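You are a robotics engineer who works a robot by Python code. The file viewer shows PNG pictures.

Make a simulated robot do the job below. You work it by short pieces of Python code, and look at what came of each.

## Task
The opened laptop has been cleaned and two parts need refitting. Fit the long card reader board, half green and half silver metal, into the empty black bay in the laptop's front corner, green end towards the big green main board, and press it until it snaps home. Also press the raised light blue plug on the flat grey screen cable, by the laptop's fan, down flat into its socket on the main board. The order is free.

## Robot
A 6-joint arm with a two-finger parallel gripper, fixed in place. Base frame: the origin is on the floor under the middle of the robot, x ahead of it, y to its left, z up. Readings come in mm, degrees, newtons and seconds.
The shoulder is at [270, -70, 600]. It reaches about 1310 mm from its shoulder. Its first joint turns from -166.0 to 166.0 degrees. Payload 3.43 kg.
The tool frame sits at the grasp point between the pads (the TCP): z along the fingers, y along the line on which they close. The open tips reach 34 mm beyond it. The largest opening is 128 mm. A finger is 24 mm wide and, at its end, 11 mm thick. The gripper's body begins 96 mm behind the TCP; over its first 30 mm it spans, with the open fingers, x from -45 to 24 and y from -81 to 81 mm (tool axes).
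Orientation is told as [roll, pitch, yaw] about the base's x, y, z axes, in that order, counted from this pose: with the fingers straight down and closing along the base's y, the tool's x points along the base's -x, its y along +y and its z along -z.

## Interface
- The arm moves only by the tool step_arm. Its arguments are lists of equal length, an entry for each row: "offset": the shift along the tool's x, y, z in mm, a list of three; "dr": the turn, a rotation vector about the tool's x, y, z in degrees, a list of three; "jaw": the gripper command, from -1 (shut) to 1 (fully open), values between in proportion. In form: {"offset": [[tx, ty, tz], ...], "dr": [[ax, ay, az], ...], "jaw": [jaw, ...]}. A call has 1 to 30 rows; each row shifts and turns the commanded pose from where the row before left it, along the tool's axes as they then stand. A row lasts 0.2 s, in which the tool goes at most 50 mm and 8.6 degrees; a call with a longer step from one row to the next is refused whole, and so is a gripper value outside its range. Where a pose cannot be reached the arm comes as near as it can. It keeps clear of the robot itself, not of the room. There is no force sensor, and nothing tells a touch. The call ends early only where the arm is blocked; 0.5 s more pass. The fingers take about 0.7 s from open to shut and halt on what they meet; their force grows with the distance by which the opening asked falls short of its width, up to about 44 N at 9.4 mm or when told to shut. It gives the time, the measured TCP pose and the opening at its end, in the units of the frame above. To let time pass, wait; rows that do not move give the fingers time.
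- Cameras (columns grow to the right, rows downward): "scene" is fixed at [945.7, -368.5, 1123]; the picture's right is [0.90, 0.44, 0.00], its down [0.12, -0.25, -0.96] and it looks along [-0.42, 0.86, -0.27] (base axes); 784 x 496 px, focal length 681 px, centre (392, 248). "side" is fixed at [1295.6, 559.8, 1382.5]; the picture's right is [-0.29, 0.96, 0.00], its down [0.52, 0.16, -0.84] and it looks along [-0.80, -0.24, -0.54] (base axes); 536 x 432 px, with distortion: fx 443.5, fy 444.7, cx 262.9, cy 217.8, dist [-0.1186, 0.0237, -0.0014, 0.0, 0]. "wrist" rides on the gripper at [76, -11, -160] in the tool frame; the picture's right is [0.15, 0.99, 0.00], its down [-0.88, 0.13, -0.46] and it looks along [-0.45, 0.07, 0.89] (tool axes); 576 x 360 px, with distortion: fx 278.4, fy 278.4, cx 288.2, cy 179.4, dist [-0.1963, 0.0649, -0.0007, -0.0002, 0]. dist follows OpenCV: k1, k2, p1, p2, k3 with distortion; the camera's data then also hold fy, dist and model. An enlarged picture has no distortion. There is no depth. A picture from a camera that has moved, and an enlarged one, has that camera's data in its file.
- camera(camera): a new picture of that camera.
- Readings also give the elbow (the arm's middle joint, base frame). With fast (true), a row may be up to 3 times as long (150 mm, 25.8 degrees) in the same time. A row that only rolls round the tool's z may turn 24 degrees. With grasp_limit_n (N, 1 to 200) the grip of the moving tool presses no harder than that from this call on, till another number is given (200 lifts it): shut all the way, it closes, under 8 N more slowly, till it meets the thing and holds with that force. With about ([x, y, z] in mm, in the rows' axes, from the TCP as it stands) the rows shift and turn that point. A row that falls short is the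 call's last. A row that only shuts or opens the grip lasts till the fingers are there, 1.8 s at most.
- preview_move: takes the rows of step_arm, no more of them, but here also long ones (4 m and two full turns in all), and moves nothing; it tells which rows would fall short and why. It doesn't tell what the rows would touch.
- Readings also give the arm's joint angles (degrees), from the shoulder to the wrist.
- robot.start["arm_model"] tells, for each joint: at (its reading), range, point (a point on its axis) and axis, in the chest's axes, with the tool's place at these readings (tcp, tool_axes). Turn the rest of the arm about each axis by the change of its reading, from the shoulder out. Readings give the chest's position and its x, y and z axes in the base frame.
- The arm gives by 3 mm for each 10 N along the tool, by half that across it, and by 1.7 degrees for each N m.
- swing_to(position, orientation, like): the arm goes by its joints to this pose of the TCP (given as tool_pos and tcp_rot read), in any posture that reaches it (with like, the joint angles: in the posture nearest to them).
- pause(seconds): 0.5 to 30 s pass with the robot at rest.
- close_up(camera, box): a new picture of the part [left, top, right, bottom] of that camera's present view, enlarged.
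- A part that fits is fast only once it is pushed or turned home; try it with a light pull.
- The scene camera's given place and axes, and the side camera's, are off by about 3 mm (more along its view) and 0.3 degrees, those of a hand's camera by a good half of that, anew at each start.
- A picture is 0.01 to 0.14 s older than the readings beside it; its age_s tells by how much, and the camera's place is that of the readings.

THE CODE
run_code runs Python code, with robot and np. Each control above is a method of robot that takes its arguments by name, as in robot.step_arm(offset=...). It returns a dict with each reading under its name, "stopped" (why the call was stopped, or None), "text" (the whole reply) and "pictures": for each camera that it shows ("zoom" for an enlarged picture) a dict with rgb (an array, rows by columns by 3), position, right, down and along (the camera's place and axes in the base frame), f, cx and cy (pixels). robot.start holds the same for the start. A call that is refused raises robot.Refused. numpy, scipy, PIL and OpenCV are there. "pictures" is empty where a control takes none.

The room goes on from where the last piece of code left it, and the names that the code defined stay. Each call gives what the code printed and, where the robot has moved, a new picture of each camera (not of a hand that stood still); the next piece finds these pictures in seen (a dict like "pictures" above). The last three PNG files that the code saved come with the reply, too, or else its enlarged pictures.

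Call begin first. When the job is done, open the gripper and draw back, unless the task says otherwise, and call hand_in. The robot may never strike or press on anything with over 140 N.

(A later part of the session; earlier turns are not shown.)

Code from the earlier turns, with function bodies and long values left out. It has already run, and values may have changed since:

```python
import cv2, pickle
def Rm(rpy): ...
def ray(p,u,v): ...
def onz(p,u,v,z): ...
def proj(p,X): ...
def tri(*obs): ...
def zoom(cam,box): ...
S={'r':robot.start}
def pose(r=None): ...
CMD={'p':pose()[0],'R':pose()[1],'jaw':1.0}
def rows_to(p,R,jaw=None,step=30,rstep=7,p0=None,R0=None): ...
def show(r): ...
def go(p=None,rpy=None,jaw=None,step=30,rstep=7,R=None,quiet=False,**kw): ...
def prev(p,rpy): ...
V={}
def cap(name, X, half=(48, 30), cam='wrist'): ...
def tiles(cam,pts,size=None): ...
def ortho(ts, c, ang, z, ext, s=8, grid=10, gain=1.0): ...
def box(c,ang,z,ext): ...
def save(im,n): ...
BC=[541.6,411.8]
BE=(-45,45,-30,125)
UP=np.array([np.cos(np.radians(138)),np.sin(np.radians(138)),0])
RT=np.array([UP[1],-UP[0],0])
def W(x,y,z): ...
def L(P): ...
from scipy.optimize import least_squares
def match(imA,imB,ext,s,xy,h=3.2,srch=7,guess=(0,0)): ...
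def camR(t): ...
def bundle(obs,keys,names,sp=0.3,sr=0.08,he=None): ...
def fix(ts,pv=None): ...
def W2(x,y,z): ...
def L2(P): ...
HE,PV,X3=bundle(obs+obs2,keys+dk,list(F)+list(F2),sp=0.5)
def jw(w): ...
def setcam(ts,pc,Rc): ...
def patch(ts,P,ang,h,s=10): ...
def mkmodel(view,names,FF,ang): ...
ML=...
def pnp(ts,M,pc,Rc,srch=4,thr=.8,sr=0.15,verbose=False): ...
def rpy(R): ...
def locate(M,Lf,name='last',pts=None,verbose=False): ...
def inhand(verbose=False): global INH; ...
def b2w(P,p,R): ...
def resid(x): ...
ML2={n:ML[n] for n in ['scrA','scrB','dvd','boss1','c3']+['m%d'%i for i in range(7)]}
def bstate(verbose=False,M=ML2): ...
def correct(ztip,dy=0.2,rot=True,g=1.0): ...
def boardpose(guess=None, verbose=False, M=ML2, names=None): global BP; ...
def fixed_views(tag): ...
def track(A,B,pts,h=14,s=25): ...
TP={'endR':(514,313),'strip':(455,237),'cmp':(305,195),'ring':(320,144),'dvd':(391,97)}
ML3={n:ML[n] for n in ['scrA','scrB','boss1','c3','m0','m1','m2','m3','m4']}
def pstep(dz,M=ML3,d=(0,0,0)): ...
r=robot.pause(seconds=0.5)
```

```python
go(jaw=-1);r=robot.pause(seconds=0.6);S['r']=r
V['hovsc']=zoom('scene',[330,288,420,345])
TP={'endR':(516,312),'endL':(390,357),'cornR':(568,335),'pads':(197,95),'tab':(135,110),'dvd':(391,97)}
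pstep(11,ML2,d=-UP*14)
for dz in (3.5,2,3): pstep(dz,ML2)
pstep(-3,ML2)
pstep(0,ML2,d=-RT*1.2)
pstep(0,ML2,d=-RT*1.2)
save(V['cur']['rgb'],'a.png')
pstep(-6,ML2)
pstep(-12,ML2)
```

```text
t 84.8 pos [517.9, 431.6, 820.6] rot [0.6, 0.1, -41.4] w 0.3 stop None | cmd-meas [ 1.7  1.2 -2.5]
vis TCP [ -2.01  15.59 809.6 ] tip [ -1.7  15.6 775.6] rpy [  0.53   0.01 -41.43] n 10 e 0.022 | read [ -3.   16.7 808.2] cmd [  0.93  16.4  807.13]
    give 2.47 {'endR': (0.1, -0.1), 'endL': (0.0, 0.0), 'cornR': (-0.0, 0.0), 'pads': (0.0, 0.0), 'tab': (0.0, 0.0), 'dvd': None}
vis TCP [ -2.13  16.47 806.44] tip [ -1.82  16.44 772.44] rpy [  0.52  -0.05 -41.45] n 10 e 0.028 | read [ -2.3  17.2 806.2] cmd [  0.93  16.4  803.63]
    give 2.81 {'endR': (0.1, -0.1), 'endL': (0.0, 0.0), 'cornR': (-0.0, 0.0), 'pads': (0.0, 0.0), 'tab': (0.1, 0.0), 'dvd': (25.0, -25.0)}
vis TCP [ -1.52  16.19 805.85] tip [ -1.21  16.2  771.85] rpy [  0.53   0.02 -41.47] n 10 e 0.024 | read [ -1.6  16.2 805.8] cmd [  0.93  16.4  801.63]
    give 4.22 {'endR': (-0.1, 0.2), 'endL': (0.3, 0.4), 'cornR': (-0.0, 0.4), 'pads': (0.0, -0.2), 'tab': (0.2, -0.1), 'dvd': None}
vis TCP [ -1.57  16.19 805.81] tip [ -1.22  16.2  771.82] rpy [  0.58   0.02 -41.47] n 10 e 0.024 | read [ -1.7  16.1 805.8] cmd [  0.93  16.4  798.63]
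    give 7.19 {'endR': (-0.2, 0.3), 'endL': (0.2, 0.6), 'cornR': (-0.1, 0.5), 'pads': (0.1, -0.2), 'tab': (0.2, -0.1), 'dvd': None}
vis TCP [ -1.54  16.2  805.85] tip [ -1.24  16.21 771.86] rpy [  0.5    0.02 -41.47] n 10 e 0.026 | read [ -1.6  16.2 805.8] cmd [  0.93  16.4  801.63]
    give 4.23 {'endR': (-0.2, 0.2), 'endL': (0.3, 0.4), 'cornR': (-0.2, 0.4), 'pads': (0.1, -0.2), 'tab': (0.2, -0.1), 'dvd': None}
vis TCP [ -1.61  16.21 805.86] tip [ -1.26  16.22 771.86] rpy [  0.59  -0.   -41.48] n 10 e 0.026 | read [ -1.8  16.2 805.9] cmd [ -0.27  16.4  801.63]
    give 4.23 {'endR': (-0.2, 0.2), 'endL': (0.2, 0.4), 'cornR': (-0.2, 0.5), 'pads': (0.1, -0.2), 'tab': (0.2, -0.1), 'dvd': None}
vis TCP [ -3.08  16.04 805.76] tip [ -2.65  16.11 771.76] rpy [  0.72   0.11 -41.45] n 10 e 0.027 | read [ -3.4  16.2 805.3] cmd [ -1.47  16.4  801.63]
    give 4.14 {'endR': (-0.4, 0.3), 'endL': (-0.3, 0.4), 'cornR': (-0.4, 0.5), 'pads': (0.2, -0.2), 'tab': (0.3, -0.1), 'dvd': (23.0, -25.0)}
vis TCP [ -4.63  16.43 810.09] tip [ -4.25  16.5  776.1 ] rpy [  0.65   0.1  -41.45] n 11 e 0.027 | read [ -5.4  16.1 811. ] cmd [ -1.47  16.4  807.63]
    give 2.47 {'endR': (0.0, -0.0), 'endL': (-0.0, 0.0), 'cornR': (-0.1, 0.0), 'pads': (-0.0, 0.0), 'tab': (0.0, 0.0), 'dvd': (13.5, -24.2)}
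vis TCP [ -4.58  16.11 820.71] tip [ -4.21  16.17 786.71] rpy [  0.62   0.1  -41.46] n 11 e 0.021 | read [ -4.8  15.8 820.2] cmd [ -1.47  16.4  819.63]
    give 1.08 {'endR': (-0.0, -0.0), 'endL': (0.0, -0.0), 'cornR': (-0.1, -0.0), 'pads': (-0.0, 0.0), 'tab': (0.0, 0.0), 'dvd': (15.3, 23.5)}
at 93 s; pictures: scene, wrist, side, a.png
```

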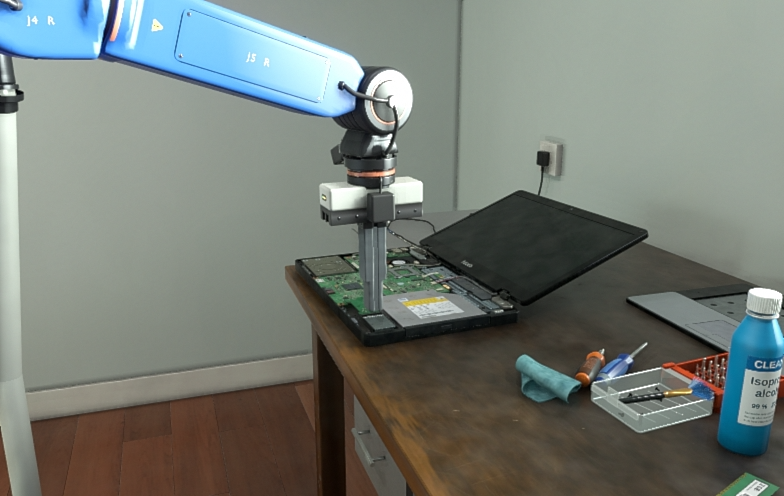

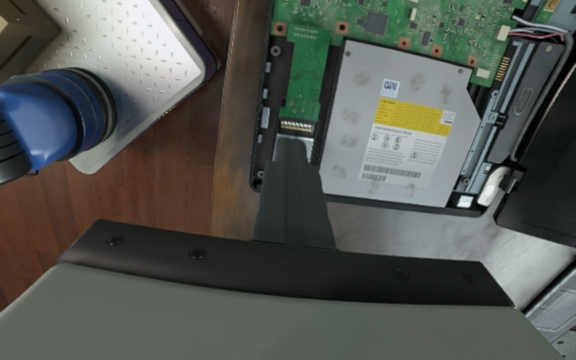

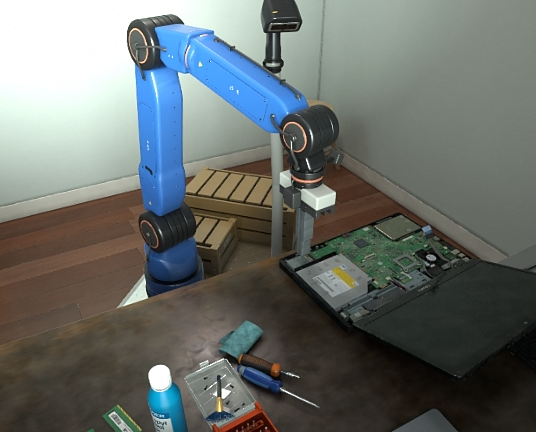

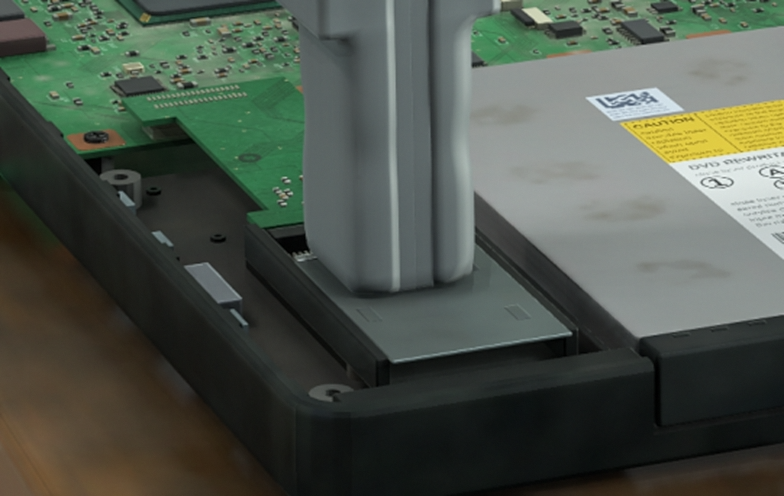

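```python
go(CMD['p']+[0,0,100],jaw=1,step=25)
prev(W(90,270,915),[0,0,48.5])
go(W(90,270,915),[0,0,48.5])
PC=W(130,270,0)[:2];PE=(-75,90,-45,45)
V['p1']=tiles('wrist',np.vstack([box(PC,138,768,PE),W(105,260,836),W(105,285,836)]))
save(ortho(fix(V['p1']),PC,138,768,PE,s=7,gain=1.5),'a.png')
```

```text
t 94.1 pos [528.0, 419.9, 922.5] rot [0.6, 0.0, -41.4] w 127.7 stop None | cmd-meas [ 0.4  1.8 -2.9]
every row is in reach
t 97.2 pos [400.2, 658.5, 918.0] rot [-0.1, 0.0, 48.4] w 127.7 stop None | cmd-meas [ 1.   0.8 -3. ]
at 97 s; pictures: scene, wrist, side, a.png
```

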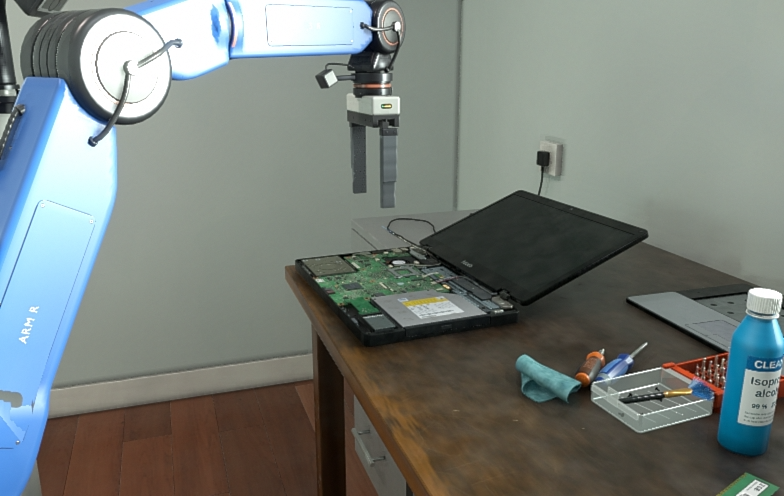

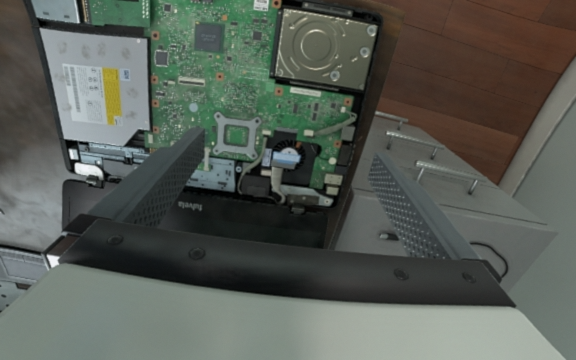

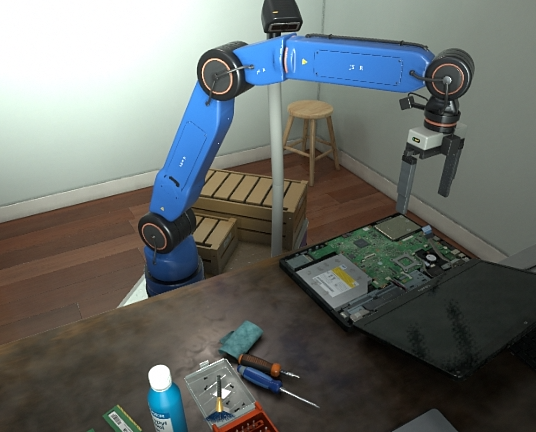

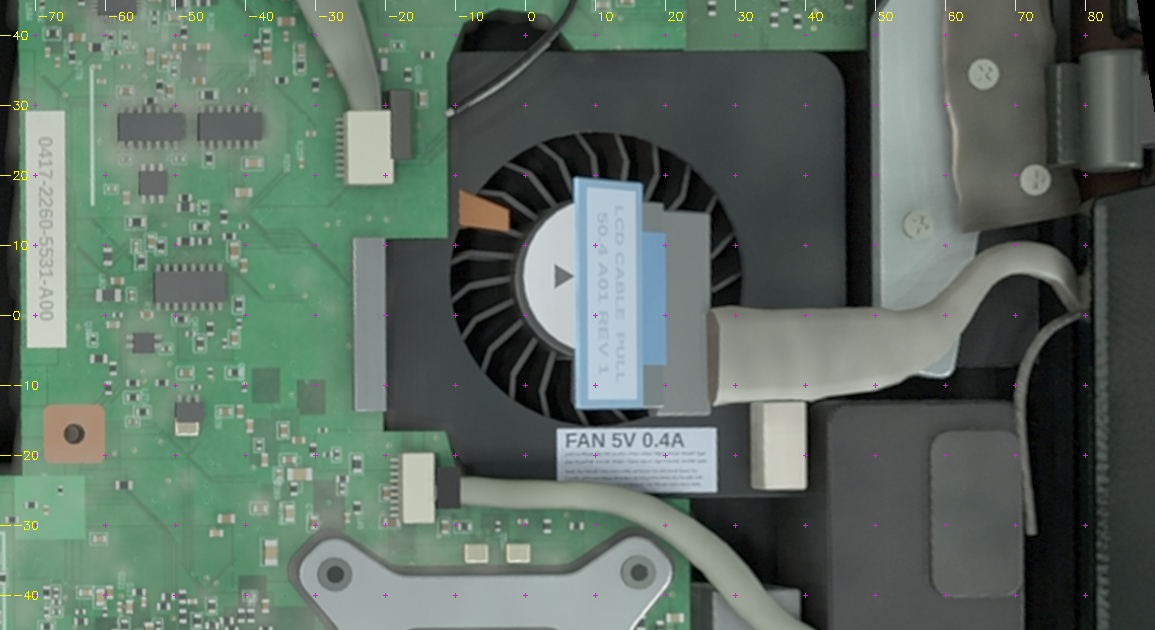

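```python
PP=np.vstack([box(PC,138,768,(-60,90,-25,25)),W(100,255,838),W(100,288,838)])
go(W(50,270,895),[0,0,48.5])
V['p2']=tiles('wrist',PP)
V['p2z']=cap('p2z',W(125,270,815),(48,30))
go(W(110,260,905),[0,0,48.5])
go(W(115,235,905),[0,0,138.5])
V['p3']=tiles('wrist',PP)
V['p3z']=cap('p3z',W(145,270,800),(80,50))
go(W(115,300,905),[0,0,-41.5])
V['p4']=tiles('wrist',PP)
V['p4z']=cap('p4z',W(145,270,800),(80,50))
save(np.vstack([cv2.resize(V[k]['rgb'],(1152,720),interpolation=cv2.INTER_CUBIC) for k in ['p3z','p4z']]),'a.png');save(cv2.resize(V['p2z']['rgb'],None,fx=2,fy=2,interpolation=cv2.INTER_CUBIC),'b.png')
```

```text
t 98.0 pos [373.2, 628.9, 896.8] rot [-0.1, -0.1, 48.3] w 127.7 stop None | cmd-meas [ 1.2  0.7 -1.8]
t 99.1 pos [421.1, 666.2, 907.4] rot [-0.2, 0.2, 48.3] w 127.7 stop None | cmd-meas [ 0.9  1.3 -2.4]
t 102.1 pos [443.7, 653.5, 906.3] rot [0.2, 0.0, 138.6] w 127.7 stop None | cmd-meas [ 0.2  1.  -1.3]
t 105.7 pos [411.2, 680.9, 907.0] rot [0.4, 0.0, -108.0] w 127.7 stop None | cmd-meas [-15.6  17.1  -2. ]
at 106 s; pictures: scene, wrist, side, a.png, b.png
```

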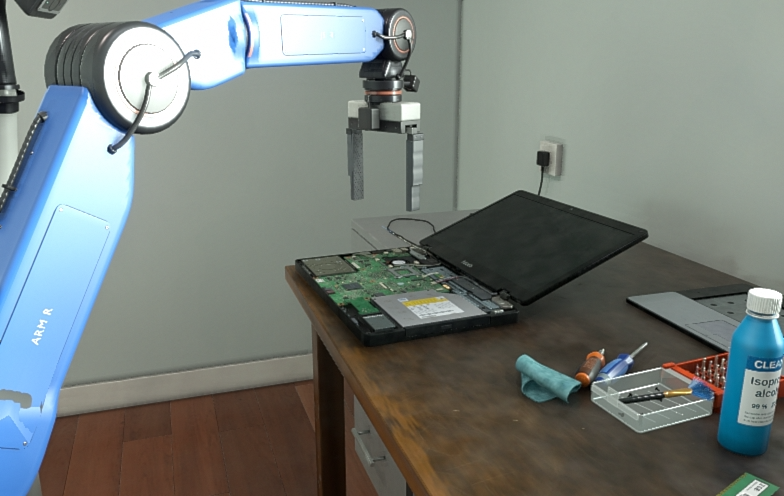

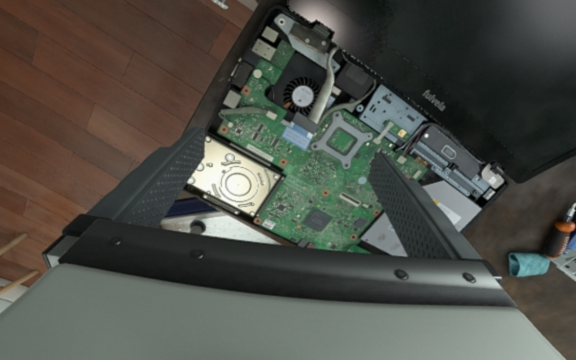

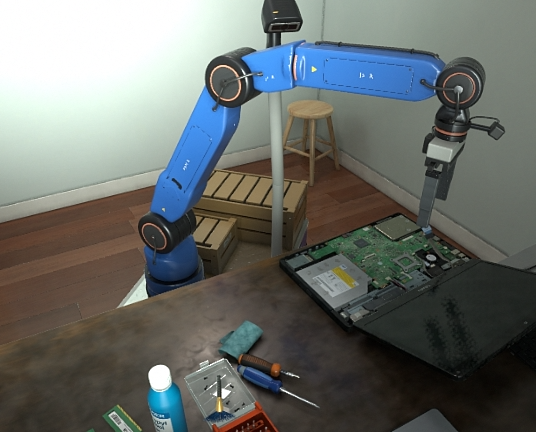

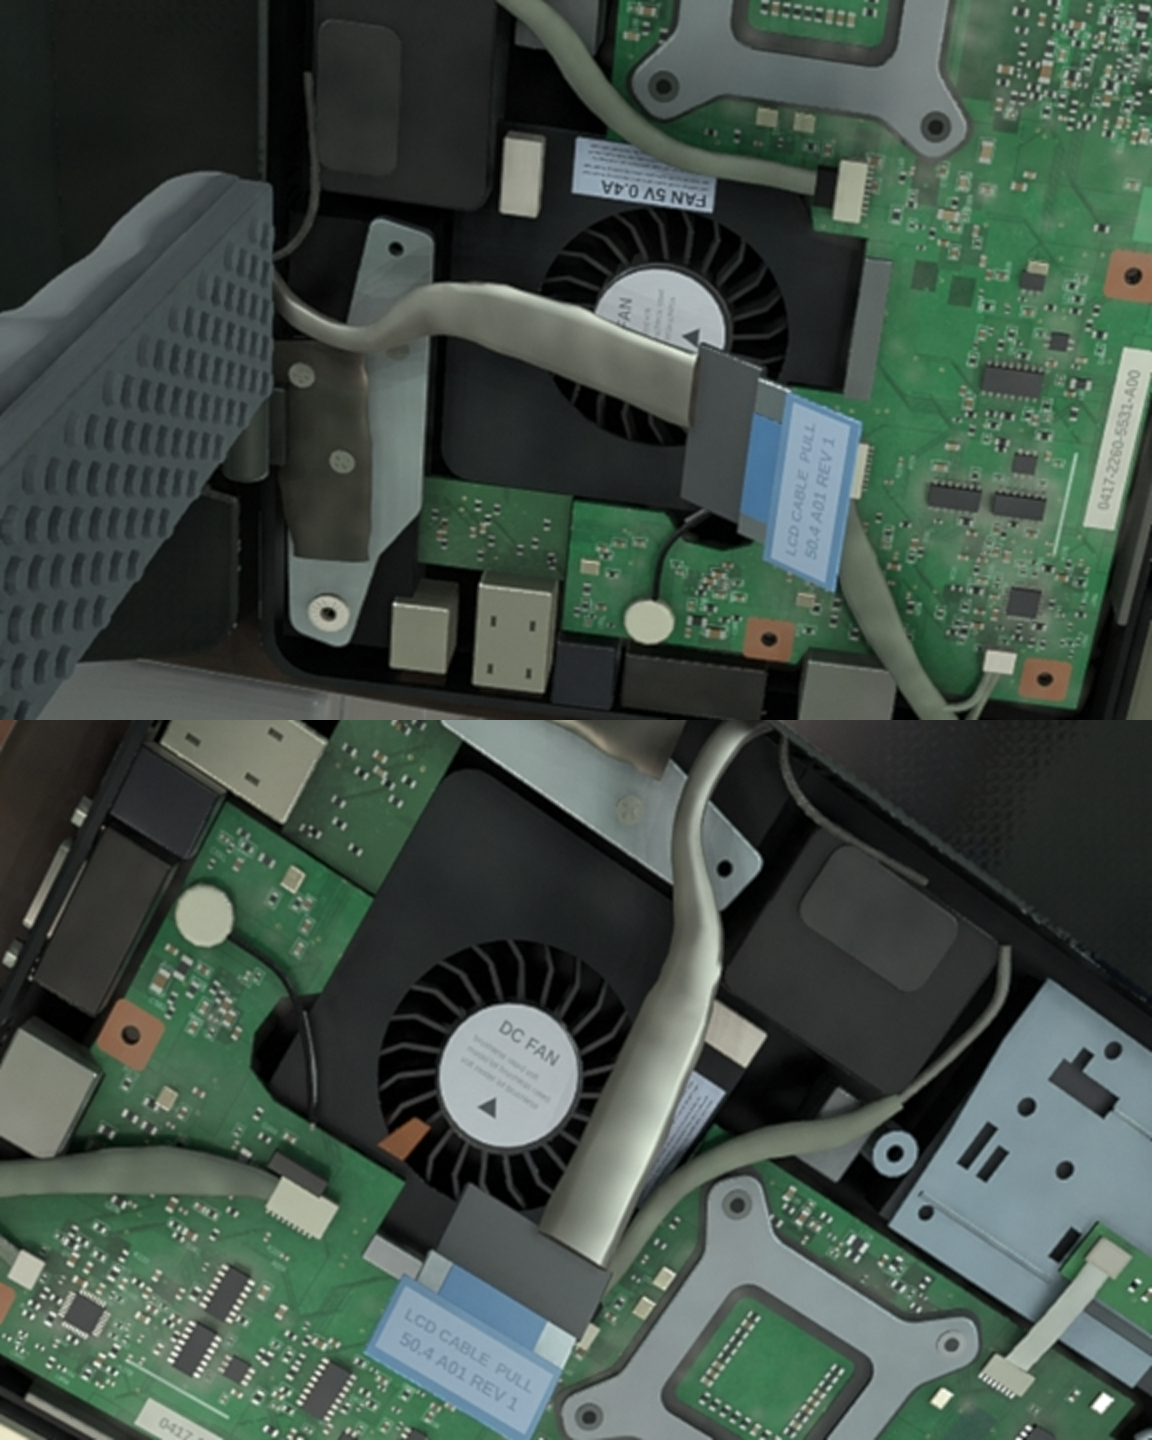

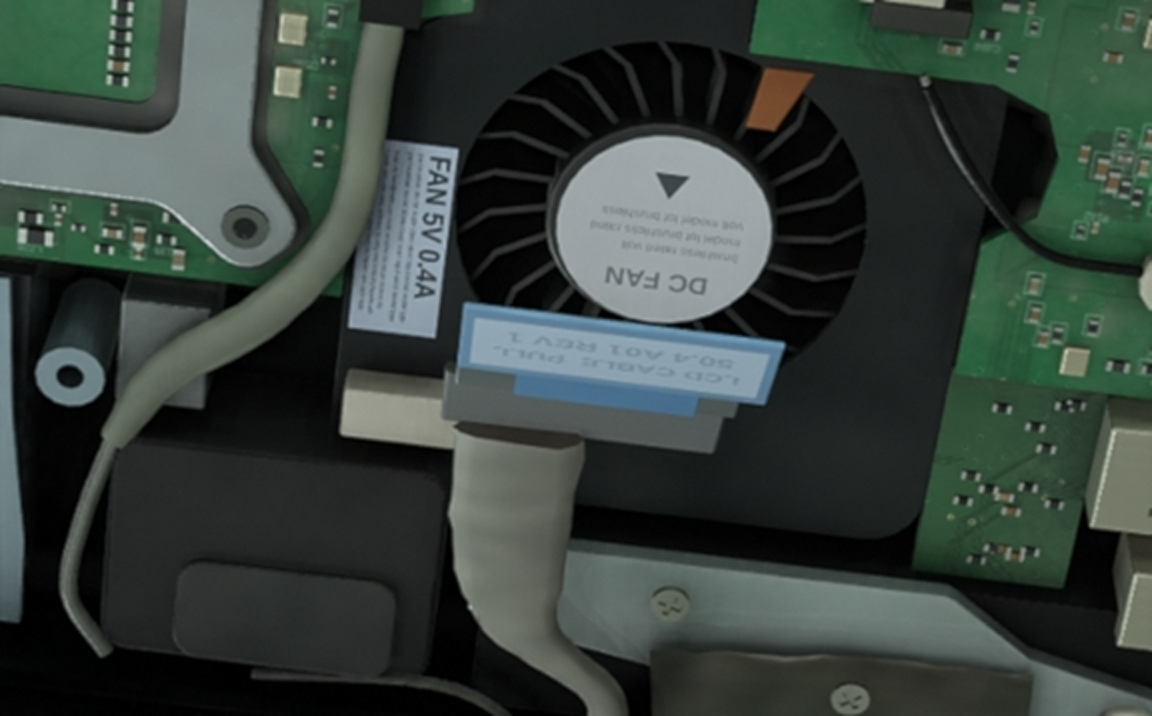

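```python
print(S['r']['text'])
CMD['p'],CMD['R']=pose()
go(CMD['p']+[0,0,3],[0,0,180])
go(W(100,270,910),[0,0,90])
r=go(W(90,270,910),[0,0,48.5]);print(r['text'])
a,b,c=[fix([V[k]])[0] for k in ['p2z','p3z','p4z']]
def T3(n,pa,pb,pc):
    o=[]
    if pa:o.append((a,pa[0]/2,pa[1]/2))
    if pb:o.append((b,pb[0]*b['rgb'].shape[1]/1152,pb[1]*b['rgb'].shape[0]/720))
    if pc:o.append((c,pc[0]*c['rgb'].shape[1]/1152,(pc[1]-720)*c['rgb'].shape[0]/720))
    X,e=tri(*o);print(n,L(X),e);return L(X)
T3('tab front -y',(464,303),(862,422),(541,1440))
T3('tab front +y',(785,343),(836,592),(365,1352))
T3('tab rear -y',(456,366),(789,392),(572,1372))
T3('tab rear +y',(768,404),(763,556),(401,1275))
T3('black rear -y',(442,416),(700,345),(611,1272))
T3('black rear +y',(714,452),(682,497),(468,1187))
T3('black front -y',(445,368),(765,370),(577,1338))
T3('black front +y',None,(737,528),(429,1250))
T3('fan arrow',(672,184),(692,337),(488,1107))
T3('hs screw',(243,227),(663,86),(737,1205))
T3('cable root',None,(275,283),(775,728))
T3('socket +y front',None,(872,398),(364,1258))
```

```text
clock: 105.7
tool_pos: [411.2, 680.9, 907.0]
tcp_rot: [0.4, 0.0, -108.0]
gripper_width: 127.7
joint angles: [-79.5, 24.2, 0.0, 64.4, -0.4, 91.3, -172.4]
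elbow: [323.3, 201.4, 1103.4]
out of reach, approached as far as the arm can: row 17 (row 17: joint 6 at its end (1 is at the shoulder); short by 1.0 mm and 4.0 degrees)
joints allow a turn about the tool's z of: [340.0, 0.0]
chest position: [269.7, 1.2, 599.5]
chest axes: [[1.0, 0.0, -0.0012], [0.0, 1.0, -0.0016], [0.0012, 0.0016, 1.0]]
t 108.2 pos [411.6, 681.5, 909.9] rot [0.1, -0.2, 179.4] w 127.7 stop None | cmd-meas [-0.4 -0.6  0.1]
t 111.2 pos [406.7, 667.9, 908.6] rot [0.2, -0.1, 89.7] w 127.7 stop None | cmd-meas [ 1.2 -1.1  1.4]
t 112.7 pos [400.8, 659.2, 909.0] rot [0.0, 0.1, 48.5] w 127.7 stop None | cmd-meas [0.4 0.1 1. ]
clock: 112.7
tool_pos: [400.8, 659.2, 909.0]
tcp_rot: [0.0, 0.1, 48.5]
gripper_width: 127.7
joint angles: [-79.9, 21.6, 0.0, 68.1, 0.0, 90.3, 31.4]
elbow: [313.6, 179.2, 1116.9]
joints allow a turn about the tool's z of: [140.0, -200.0]
chest position: [269.8, 1.2, 599.4]
chest axes: [[1.0, 0.0, -0.0013], [0.0, 1.0, -0.0015], [0.0013, 0.0015, 1.0]]
tab front -y [109.31 256.4  832.7 ] [1.5, 1.8, 2.4]
tab front +y [108.21 282.59 833.4 ] [1.3, 1.2, 1.3]
tab rear -y [118.87 256.4  827.  ] [1.5, 1.3, 1.7]
tab rear +y [118.41 282.76 826.4 ] [1.5, 1.2, 0.7]
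black rear -y [131.47 256.3  815.3 ] [1.0, 1.0, 0.8]
black rear +y [130.94 280.05 816.1 ] [1.4, 0.9, 0.9]
black front -y [122.26 256.22 821.4 ] [0.9, 1.3, 0.8]
black front +y [122.16 280.09 821.7 ] [0.4, 0.4]
fan arrow [133.91 275.86 763.7 ] [1.3, 1.1, 0.7]
hs screw [143.22 233.24 768.  ] [1.1, 1.1, 0.6]
cable root [201.02 271.56 774.8 ] [0.9, 0.9]
socket +y front [102.33 279.85 766.4 ] [1.0, 1.0]
at 113 s; pictures: scene, wrist, side
```

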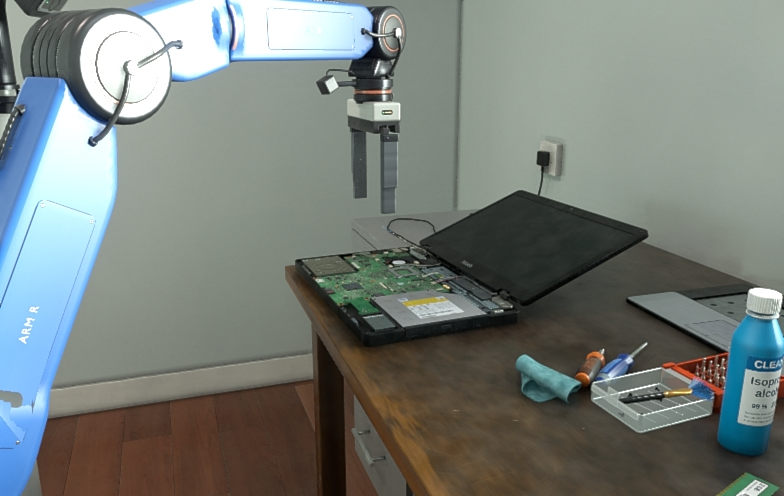

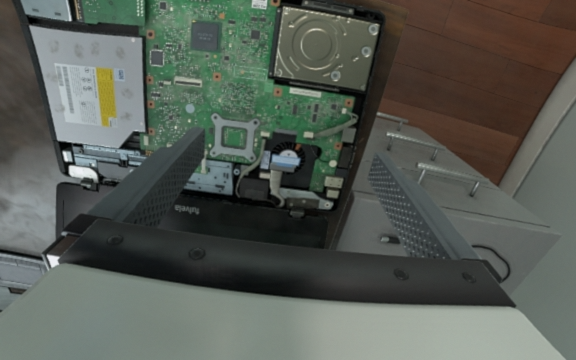

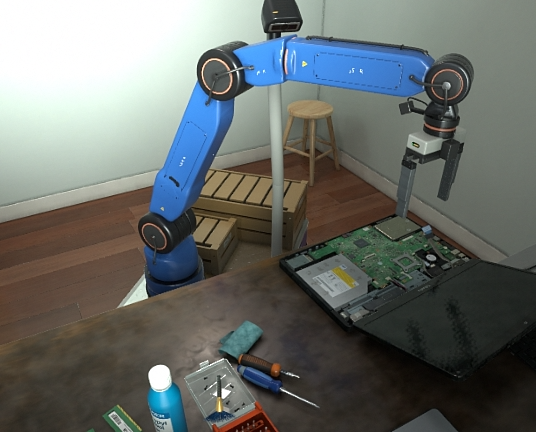

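```python
V['p5']=tiles('wrist',np.vstack([box(PC,138,766,(-75,60,-45,45)),W(100,255,838),W(100,288,838)]))
pk=['p1','p2','p3','p4','p5']
PE2=(-85,95,-55,55)
O3={k:ortho(fix(V[k]),PC,138,766,PE2,s=10,grid=0,gain=1.4) for k in pk}
save(ortho(fix(V['p5']),PC,138,766,PE2,s=7,gain=1.5),'a.png')
save(np.vstack([np.hstack([cv2.resize(O3[k],None,fx=.45,fy=.45,interpolation=cv2.INTER_AREA) for k in ks]) for ks in (['p1','p2'],['p3','p4'])]),'b.png')
```

```text
at 113 s; pictures: a.png, b.png
```

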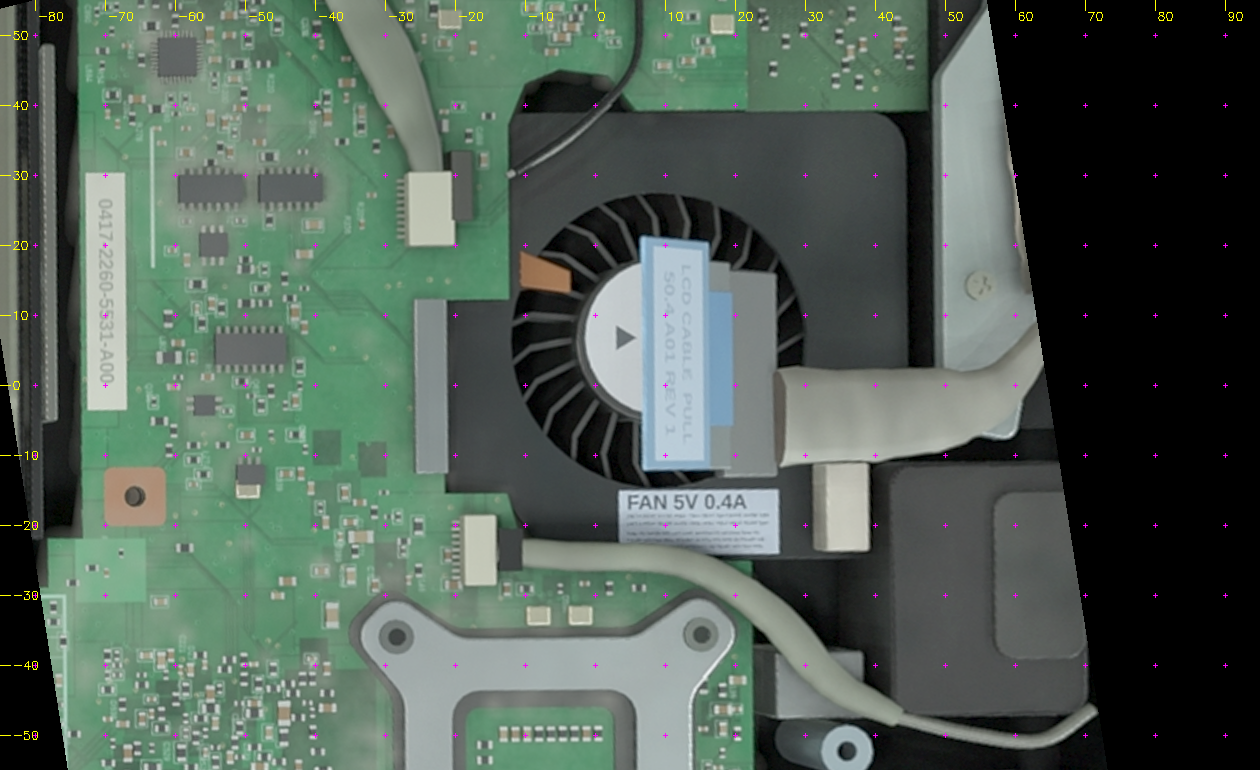

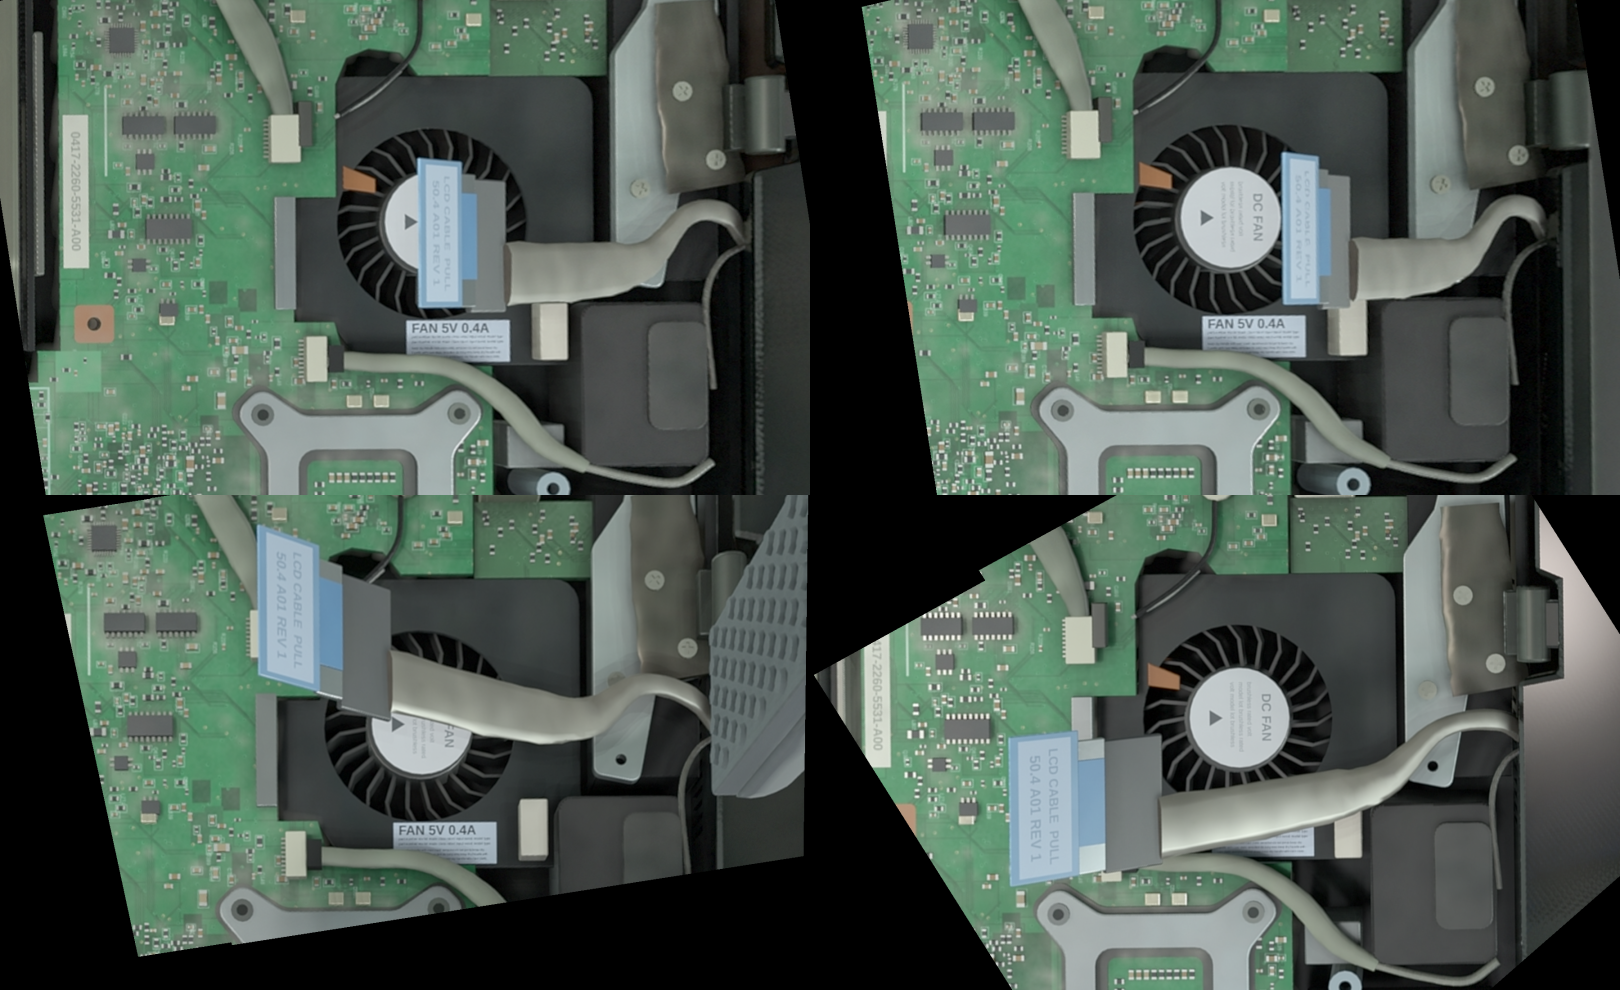

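```python
F3={'hs1':(-28.4,-36,3.5),'hs2':(15.2,-35.6,3.5),'pad':(-65.8,-15.8,4),'ch1':(-54.6,20,3),'ch2':(-55.9,-2.9,2.5),'ch3':(-49.6,-13.5,3),'ch4':(-59.7,46.8,4),'ch5':(-45.5,10.5,3),'ch6':(-36.5,-20.5,3),'ch7':(-5,-32.8,3.5),
'ch8':(-61,4,2.5),'ch9':(-50,17,2.5),'sockP':(-23.4,12.2,2.8),'sockM':(-23.4,-12.5,2.8),'wc1':(-16.4,-23.5,4),'wc2':(-23.6,22,3.5),'arrow':(4.2,6.7,1.9),'lab':(8,-16.6,2.5),'ch10':(-19.8,37.5,2.5)}
obs3=[]
for k in pk:
    line=[];t=V[k][0];tf=fix([t])[0]
    for n,(x,y,h) in F3.items():
        try: xy,c=match(O3['p5'],O3[k],PE2,10,(x,y),h,4.2,{'p3':(-2,-1)}.get(k,(0,0)))
        except Exception as e: continue
        line.append('%s:%.2f'%(n,c))
        if c>0.85:
            P=W(130+xy[0],270+xy[1],766);P=t['position']+camR(t)@(camR(tf).T@(P-tf['position']))
            obs3.append((k,n,P))
    print(k,' '.join(line))
n3=[n for n in F3 if sum(o[1]==n for o in obs3)>=2];obs3=[o for o in obs3 if o[1] in n3]
HEk=HE.copy()
he3,PV3,X33=bundle(obs3,pk,n3,sp=0.6)
HE=he3
for n in n3: print(n,L(X33[n]))
X3.update(X33);PV.update(PV3)
MP=mkmodel('p5',[n for n in n3 if n not in('arrow','lab','sockP','sockM')],F3,138)
a,b,c=[fix([V[k+'z']],PV[k])[0] for k in ['p2','p3','p4']]
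HE=HEk
G={}
for n,pa,pb,pc in [('tf-',(464,303),(862,422),(541,1440)),('tf+',(785,343),(836,592),(365,1352)),('tr-',(456,366),(789,392),(572,1372)),('tr+',(768,404),(763,556),(401,1275)),('br-',(442,416),(700,345),(611,1272)),('br+',(714,452),(682,497),(468,1187)),('bf-',(445,368),(765,370),(577,1338)),('root',None,(275,283),(775,728))]:
    G[n]=T3(n,pa,pb,pc)
p,R=locate(MP,L,verbose=True)
```

```text
p1 hs1:1.00 hs2:1.00 pad:0.99 ch1:0.98 ch2:0.98 ch3:0.99 ch4:0.97 ch5:0.98 ch6:0.98 ch7:0.99 ch8:0.99 ch9:0.98 sockP:0.99 sockM:0.99 wc1:1.00 wc2:1.00 arrow:0.99 lab:0.99 ch10:0.98
p2 hs1:0.99 hs2:0.99 pad:0.21 ch1:0.97 ch2:0.96 ch3:0.97 ch4:0.96 ch5:0.96 ch6:0.97 ch7:0.98 ch8:0.97 ch9:0.96 sockP:0.98 sockM:0.97 wc1:0.99 wc2:1.00 arrow:0.99 lab:0.99 ch10:0.96
p3 hs1:0.99 hs2:0.24 pad:0.19 ch1:0.90 ch2:0.91 ch3:0.91 ch4:0.92 ch5:0.83 ch6:0.87 ch7:0.88 ch8:0.56 ch9:0.87 sockP:0.89 sockM:0.81 wc1:0.97 wc2:0.70 arrow:0.92 lab:0.98 ch10:0.27
p4 hs1:0.96 hs2:0.95 pad:0.19 ch1:0.89 ch2:0.87 ch3:0.87 ch4:0.00 ch5:0.79 ch6:0.35 ch7:0.93 ch8:0.88 ch9:0.86 sockP:0.90 sockM:0.63 wc1:0.52 wc2:0.97 arrow:0.99 lab:0.75 ch10:0.84
p5 hs1:1.00 hs2:1.00 pad:1.00 ch1:1.00 ch2:1.00 ch3:1.00 ch4:1.00 ch5:1.00 ch6:1.00 ch7:1.00 ch8:1.00 ch9:1.00 sockP:1.00 sockM:1.00 wc1:1.00 wc2:1.00 arrow:1.00 lab:1.00 ch10:1.00
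he [-1.52 -2.78 -0.92  0.07 -0.03  0.04] sd [0.97 2.23 2.25 0.17 0.16 0.19] rms 0.03983443725104111
[[-1.62 -0.5  -0.57 -0.02  0.03  0.04]
 [ 0.18  0.09 -0.28  0.   -0.    0.01]
 [-0.06  0.93 -0.13  0.03  0.    0.02]
 [ 0.35 -0.07  1.23 -0.01 -0.02 -0.06]
 [ 0.15 -0.15  0.28 -0.   -0.   -0.02]]
hs1 [100.6  232.21 762.25]
hs2 [144.62 232.65 762.25]
pad [ 60.83 252.75 774.1 ]
ch1 [ 74.43 289.   760.67]
ch2 [ 73.1  265.72 760.64]
ch3 [ 79.44 254.95 760.99]
ch4 [ 69.24 316.3  760.56]
ch5 [ 83.68 279.36 760.64]
ch6 [ 92.83 247.84 760.67]
ch7 [124.69 235.39 761.  ]
ch8 [ 67.87 272.71 760.96]
ch9 [ 79.07 285.95 760.76]
sockP [105.88 280.99 761.38]
sockM [105.97 255.96 761.14]
wc1 [112.75 244.78 762.07]
wc2 [105.25 290.81 762.77]
arrow [135.31 275.69 757.69]
lab [139.29 251.79 757.55]
ch10 [109.76 306.81 760.68]
tf- [110.   256.08 828.7 ] [0.6, 1.0, 1.5]
tf+ [108.92 282.69 829.3 ] [0.1, 0.2, 0.2]
tr- [119.64 256.14 822.8 ] [0.5, 0.4, 0.8]
tr+ [119.27 282.86 822.1 ] [0.3, 0.5, 0.4]
br- [132.52 256.03 810.8 ] [0.2, 0.1, 0.1]
br+ [132.08 280.13 811.5 ] [0.2, 0.3, 0.2]
bf- [123.17 255.96 817.1 ] [0.4, 0.2, 0.3]
root [203.46 272.14 770.1 ] [0.4, 0.4]
{'hs1': np.float64(0.01), 'pad': np.float64(0.02), 'ch1': np.float64(0.01), 'ch2': np.float64(0.01), 'ch3': np.float64(0.0), 'ch4': np.float64(0.01), 'ch5': np.float64(0.0), 'ch6': np.float64(0.01), 'ch7': np.float64(0.01), 'ch8': np.float64(0.0), 'ch9': np.float64(0.01), 'wc1': np.float64(0.0), 'wc2': np.float64(0.01), 'ch10': np.float64(0.0)}
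vis TCP [ 87.48 269.03 908.53] tip [ 87.42 269.   874.52] rpy [-0.05  0.1  48.57] n 14 e 0.006 | read [ 89.6 270.2 909. ] cmd [ 90. 270. 910.]
at 113 s; pictures: 387_zoom.png, 388_zoom.png
```

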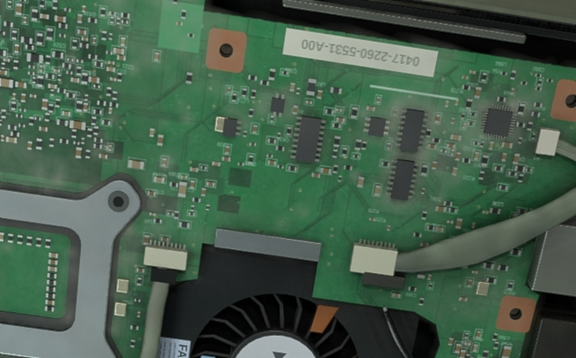

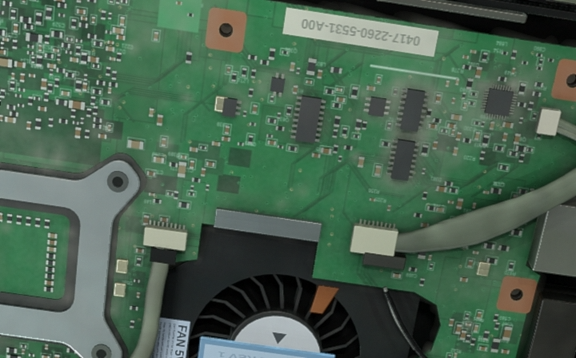

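```python
def bundle2(obs,keys,names,zp,sp=0.9,sr=0.1):
    data=[]
    for k,n,P in obs:
        t=V[k][0];Rc=camR(t);d=Rc.T@(P-t['position']);data.append((keys.index(k),names.index(n),d[:2]/d[2]))
    X0=np.array([np.mean([P for k,m,P in obs if m==n],0) for n in names]);nk=len(keys)
    zi=[names.index(n) for n in zp]
    def res(x):
        pv=x[:6*nk].reshape(nk,6);X=x[6*nk:].reshape(-1,3);cams=[]
        for i,k in enumerate(keys):
            t=fix(V[k][:1],pv[i])[0];cams.append((t['position'],camR(t)))
        r=[]
        for i,j,m in data:
            d=cams[i][1].T@(X[j]-cams[i][0]);r+=list((d[:2]/d[2]-m)*250/0.12)
        return np.concatenate([r,(pv[:,:3]/sp).ravel(),(pv[:,3:]/sr).ravel(),(X[zi,2]-768.3)/1.0])
    s=least_squares(res,np.concatenate([np.zeros(6*nk),X0.ravel()]));x=s.x
    print('rms',np.sqrt(np.mean(s.fun[:2*len(data)]**2))*.12);print(x[:6*nk].reshape(nk,6))
    return dict(zip(keys,x[:6*nk].reshape(nk,6))),dict(zip(names,x[6*nk:].reshape(-1,3)))
n3=[n for n in n3 if n!='pad'];obs3=[o for o in obs3 if o[1] in n3]
PV3,X33=bundle2(obs3,pk,n3,['ch2','ch5','ch6','ch9','ch10'])
for n in n3: print(n,L(X33[n]))
X3.update(X33);PV.update(PV3)
MP=mkmodel('p5',[n for n in n3 if n not in('arrow','lab','sockP','sockM')],F3,138)
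a,b,c=[fix([V[k+'z']],PV[k])[0] for k in ['p2','p3','p4']]
for n,pa,pb,pc in [('tf-',(464,303),(862,422),(541,1440)),('tf+',(785,343),(836,592),(365,1352)),('tr-',(456,366),(789,392),(572,1372)),('tr+',(768,404),(763,556),(401,1275)),('br-',(442,416),(700,345),(611,1272)),('br+',(714,452),(682,497),(468,1187)),('bf-',(445,368),(765,370),(577,1338)),('root',None,(275,283),(775,728))]:
    G[n]=T3(n,pa,pb,pc)
p,R=locate(MP,L)
go(jaw=-1);r=robot.pause(seconds=0.6);S['r']=r
go(W(118,269,880),[0,0,48.5],step=10);p,R=locate(MP,L)
def pviews():
    V['psc']=zoom('scene',[355,205,455,275]);V['psi']=zoom('side',[400,205,480,277]);save(V['psc']['rgb'],'a.png');save(V['psi']['rgb'],'b.png')
pviews()
```

```text
rms 0.03692511924660374
[[-1.05 -1.17 -0.8  -0.04  0.03  0.04]
 [ 1.35  0.14 -0.23  0.01 -0.02 -0.01]
 [-0.3   1.77 -0.27  0.05 -0.    0.05]
 [-0.68  0.09  1.29 -0.01  0.01 -0.09]
 [ 0.68 -0.83  0.31 -0.02 -0.01 -0.03]]
hs1 [100.39 233.16 769.73]
hs2 [143.44 233.55 769.8 ]
ch1 [ 74.84 288.7  768.19]
ch2 [ 73.52 265.94 768.16]
ch3 [ 79.71 255.41 768.49]
ch4 [ 69.77 315.36 768.19]
ch5 [ 83.86 279.26 768.24]
ch6 [ 92.81 248.45 768.17]
ch7 [123.95 236.25 768.57]
ch8 [ 68.4  272.78 768.48]
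ch9 [ 79.38 285.71 768.28]
sockP [105.6  280.84 768.88]
sockM [105.66 256.37 768.65]
wc1 [112.32 245.38 769.39]
wc2 [105.   290.44 770.2 ]
arrow [134.38 275.64 765.38]
lab [138.21 252.26 765.31]
ch10 [109.39 306.06 768.28]
tf- [109.67 256.45 834.3 ] [0.6, 1.1, 1.6]
tf+ [108.55 282.5  834.9 ] [0.2, 0.3, 0.4]
tr- [119.16 256.52 828.6 ] [0.5, 0.4, 0.9]
tr+ [118.76 282.67 827.9 ] [0.4, 0.4, 0.3]
br- [131.68 256.36 817.  ] [0.1, 0.1, 0.1]
br+ [131.23 280.04 817.6 ] [0.2, 0.2, 0.2]
bf- [122.55 256.34 823.  ] [0.3, 0.3, 0.3]
root [200.91 272.14 777.6 ] [0.4, 0.4]
vis TCP [ 89.1  269.47 909.24] tip [ 89.08 269.43 875.24] rpy [-0.06  0.04 48.52] n 14 e 0.009 | read [ 89.6 270.2 909. ] cmd [ 90. 270. 910.]
t 117.3 pos [400.0, 660.2, 909.4] rot [0.1, 0.2, 48.5] w 0.0 stop None | cmd-meas [ 1.2 -0.9  0.6]
t 119.3 pos [420.8, 679.3, 879.8] rot [0.1, 0.2, 48.5] w 0.0 stop None | cmd-meas [-0.1  0.2  0.2]
vis TCP [116.18 269.25 879.99] tip [116.23 269.33 845.99] rpy [ 0.14 -0.09 48.56] n 13 e 0.012 | read [118.  268.8 879.8] cmd [118. 269. 880.]
at 119 s; pictures: scene, wrist, side, a.png, b.png
```

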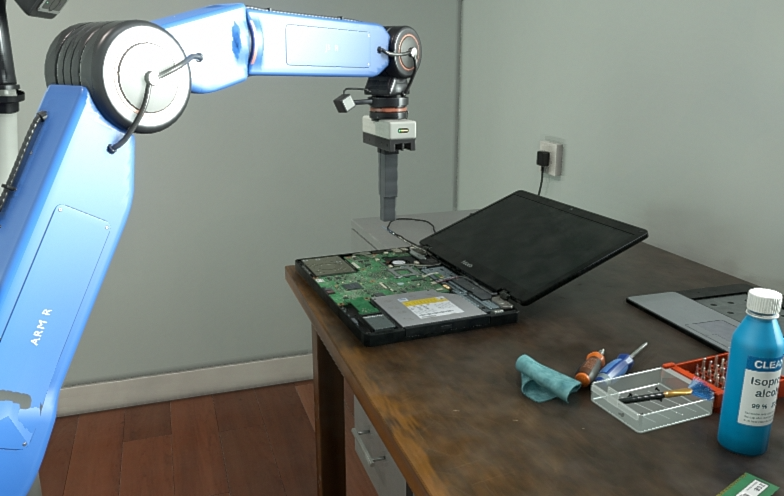

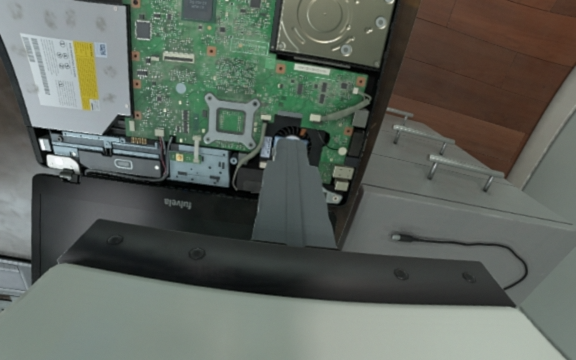

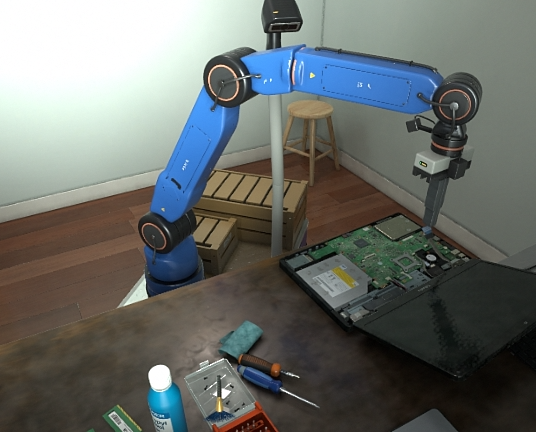

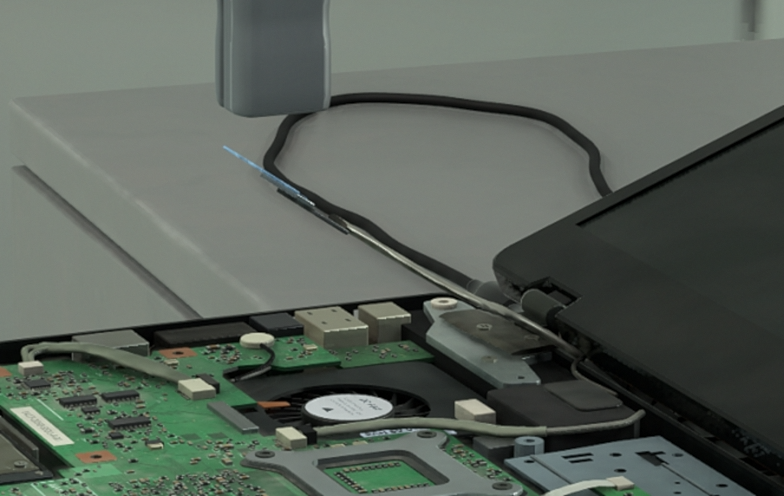

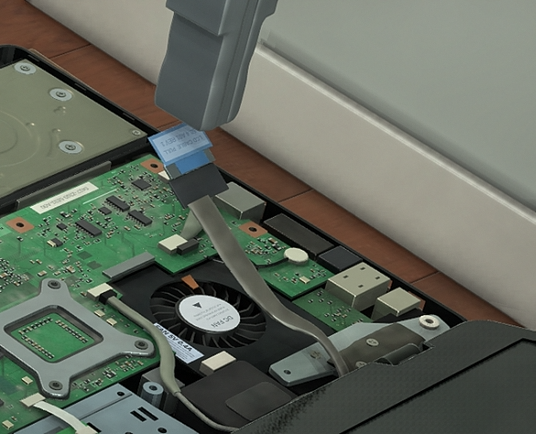

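```python
def arc(a): return W(203.9-114*np.cos(np.radians(a))+9.5+1.5,268.6,771.3+114*np.sin(np.radians(a))+34)
def goarc(a0,a1,n):
    off=[];p0=CMD['p']
    for a in np.linspace(a0,a1,n+1)[1:]:
        q=arc(a);off.append((CMD['R'].T@(q-p0)).tolist());p0=q
    r=robot.step_arm(offset=off,dr=[[0,0,0]]*n,jaw=[-1]*n);S['r']=r;CMD['p']=p0;show(r)
go(arc(34.5),step=3)
goarc(34.5,18,12)
p,R=locate(MP,L);pviews()
```

```text
t 120.6 pos [421.8, 680.7, 868.4] rot [0.0, 0.2, 48.5] w 0.0 stop None | cmd-meas [1.1 0.7 1.5]
t 123.4 pos [412.8, 671.3, 841.2] rot [0.1, 0.1, 48.5] w 0.0 stop None | cmd-meas [ 0.4 -0.6 -0.7]
vis TCP [105.32 269.07 841.58] tip [105.35 269.15 807.58] rpy [ 0.13 -0.05 48.54] n 14 e 0.013 | read [106.7 269.4 841.2] cmd [106.48 268.6  840.53]
at 123 s; pictures: scene, wrist, side, a.png, b.png
```

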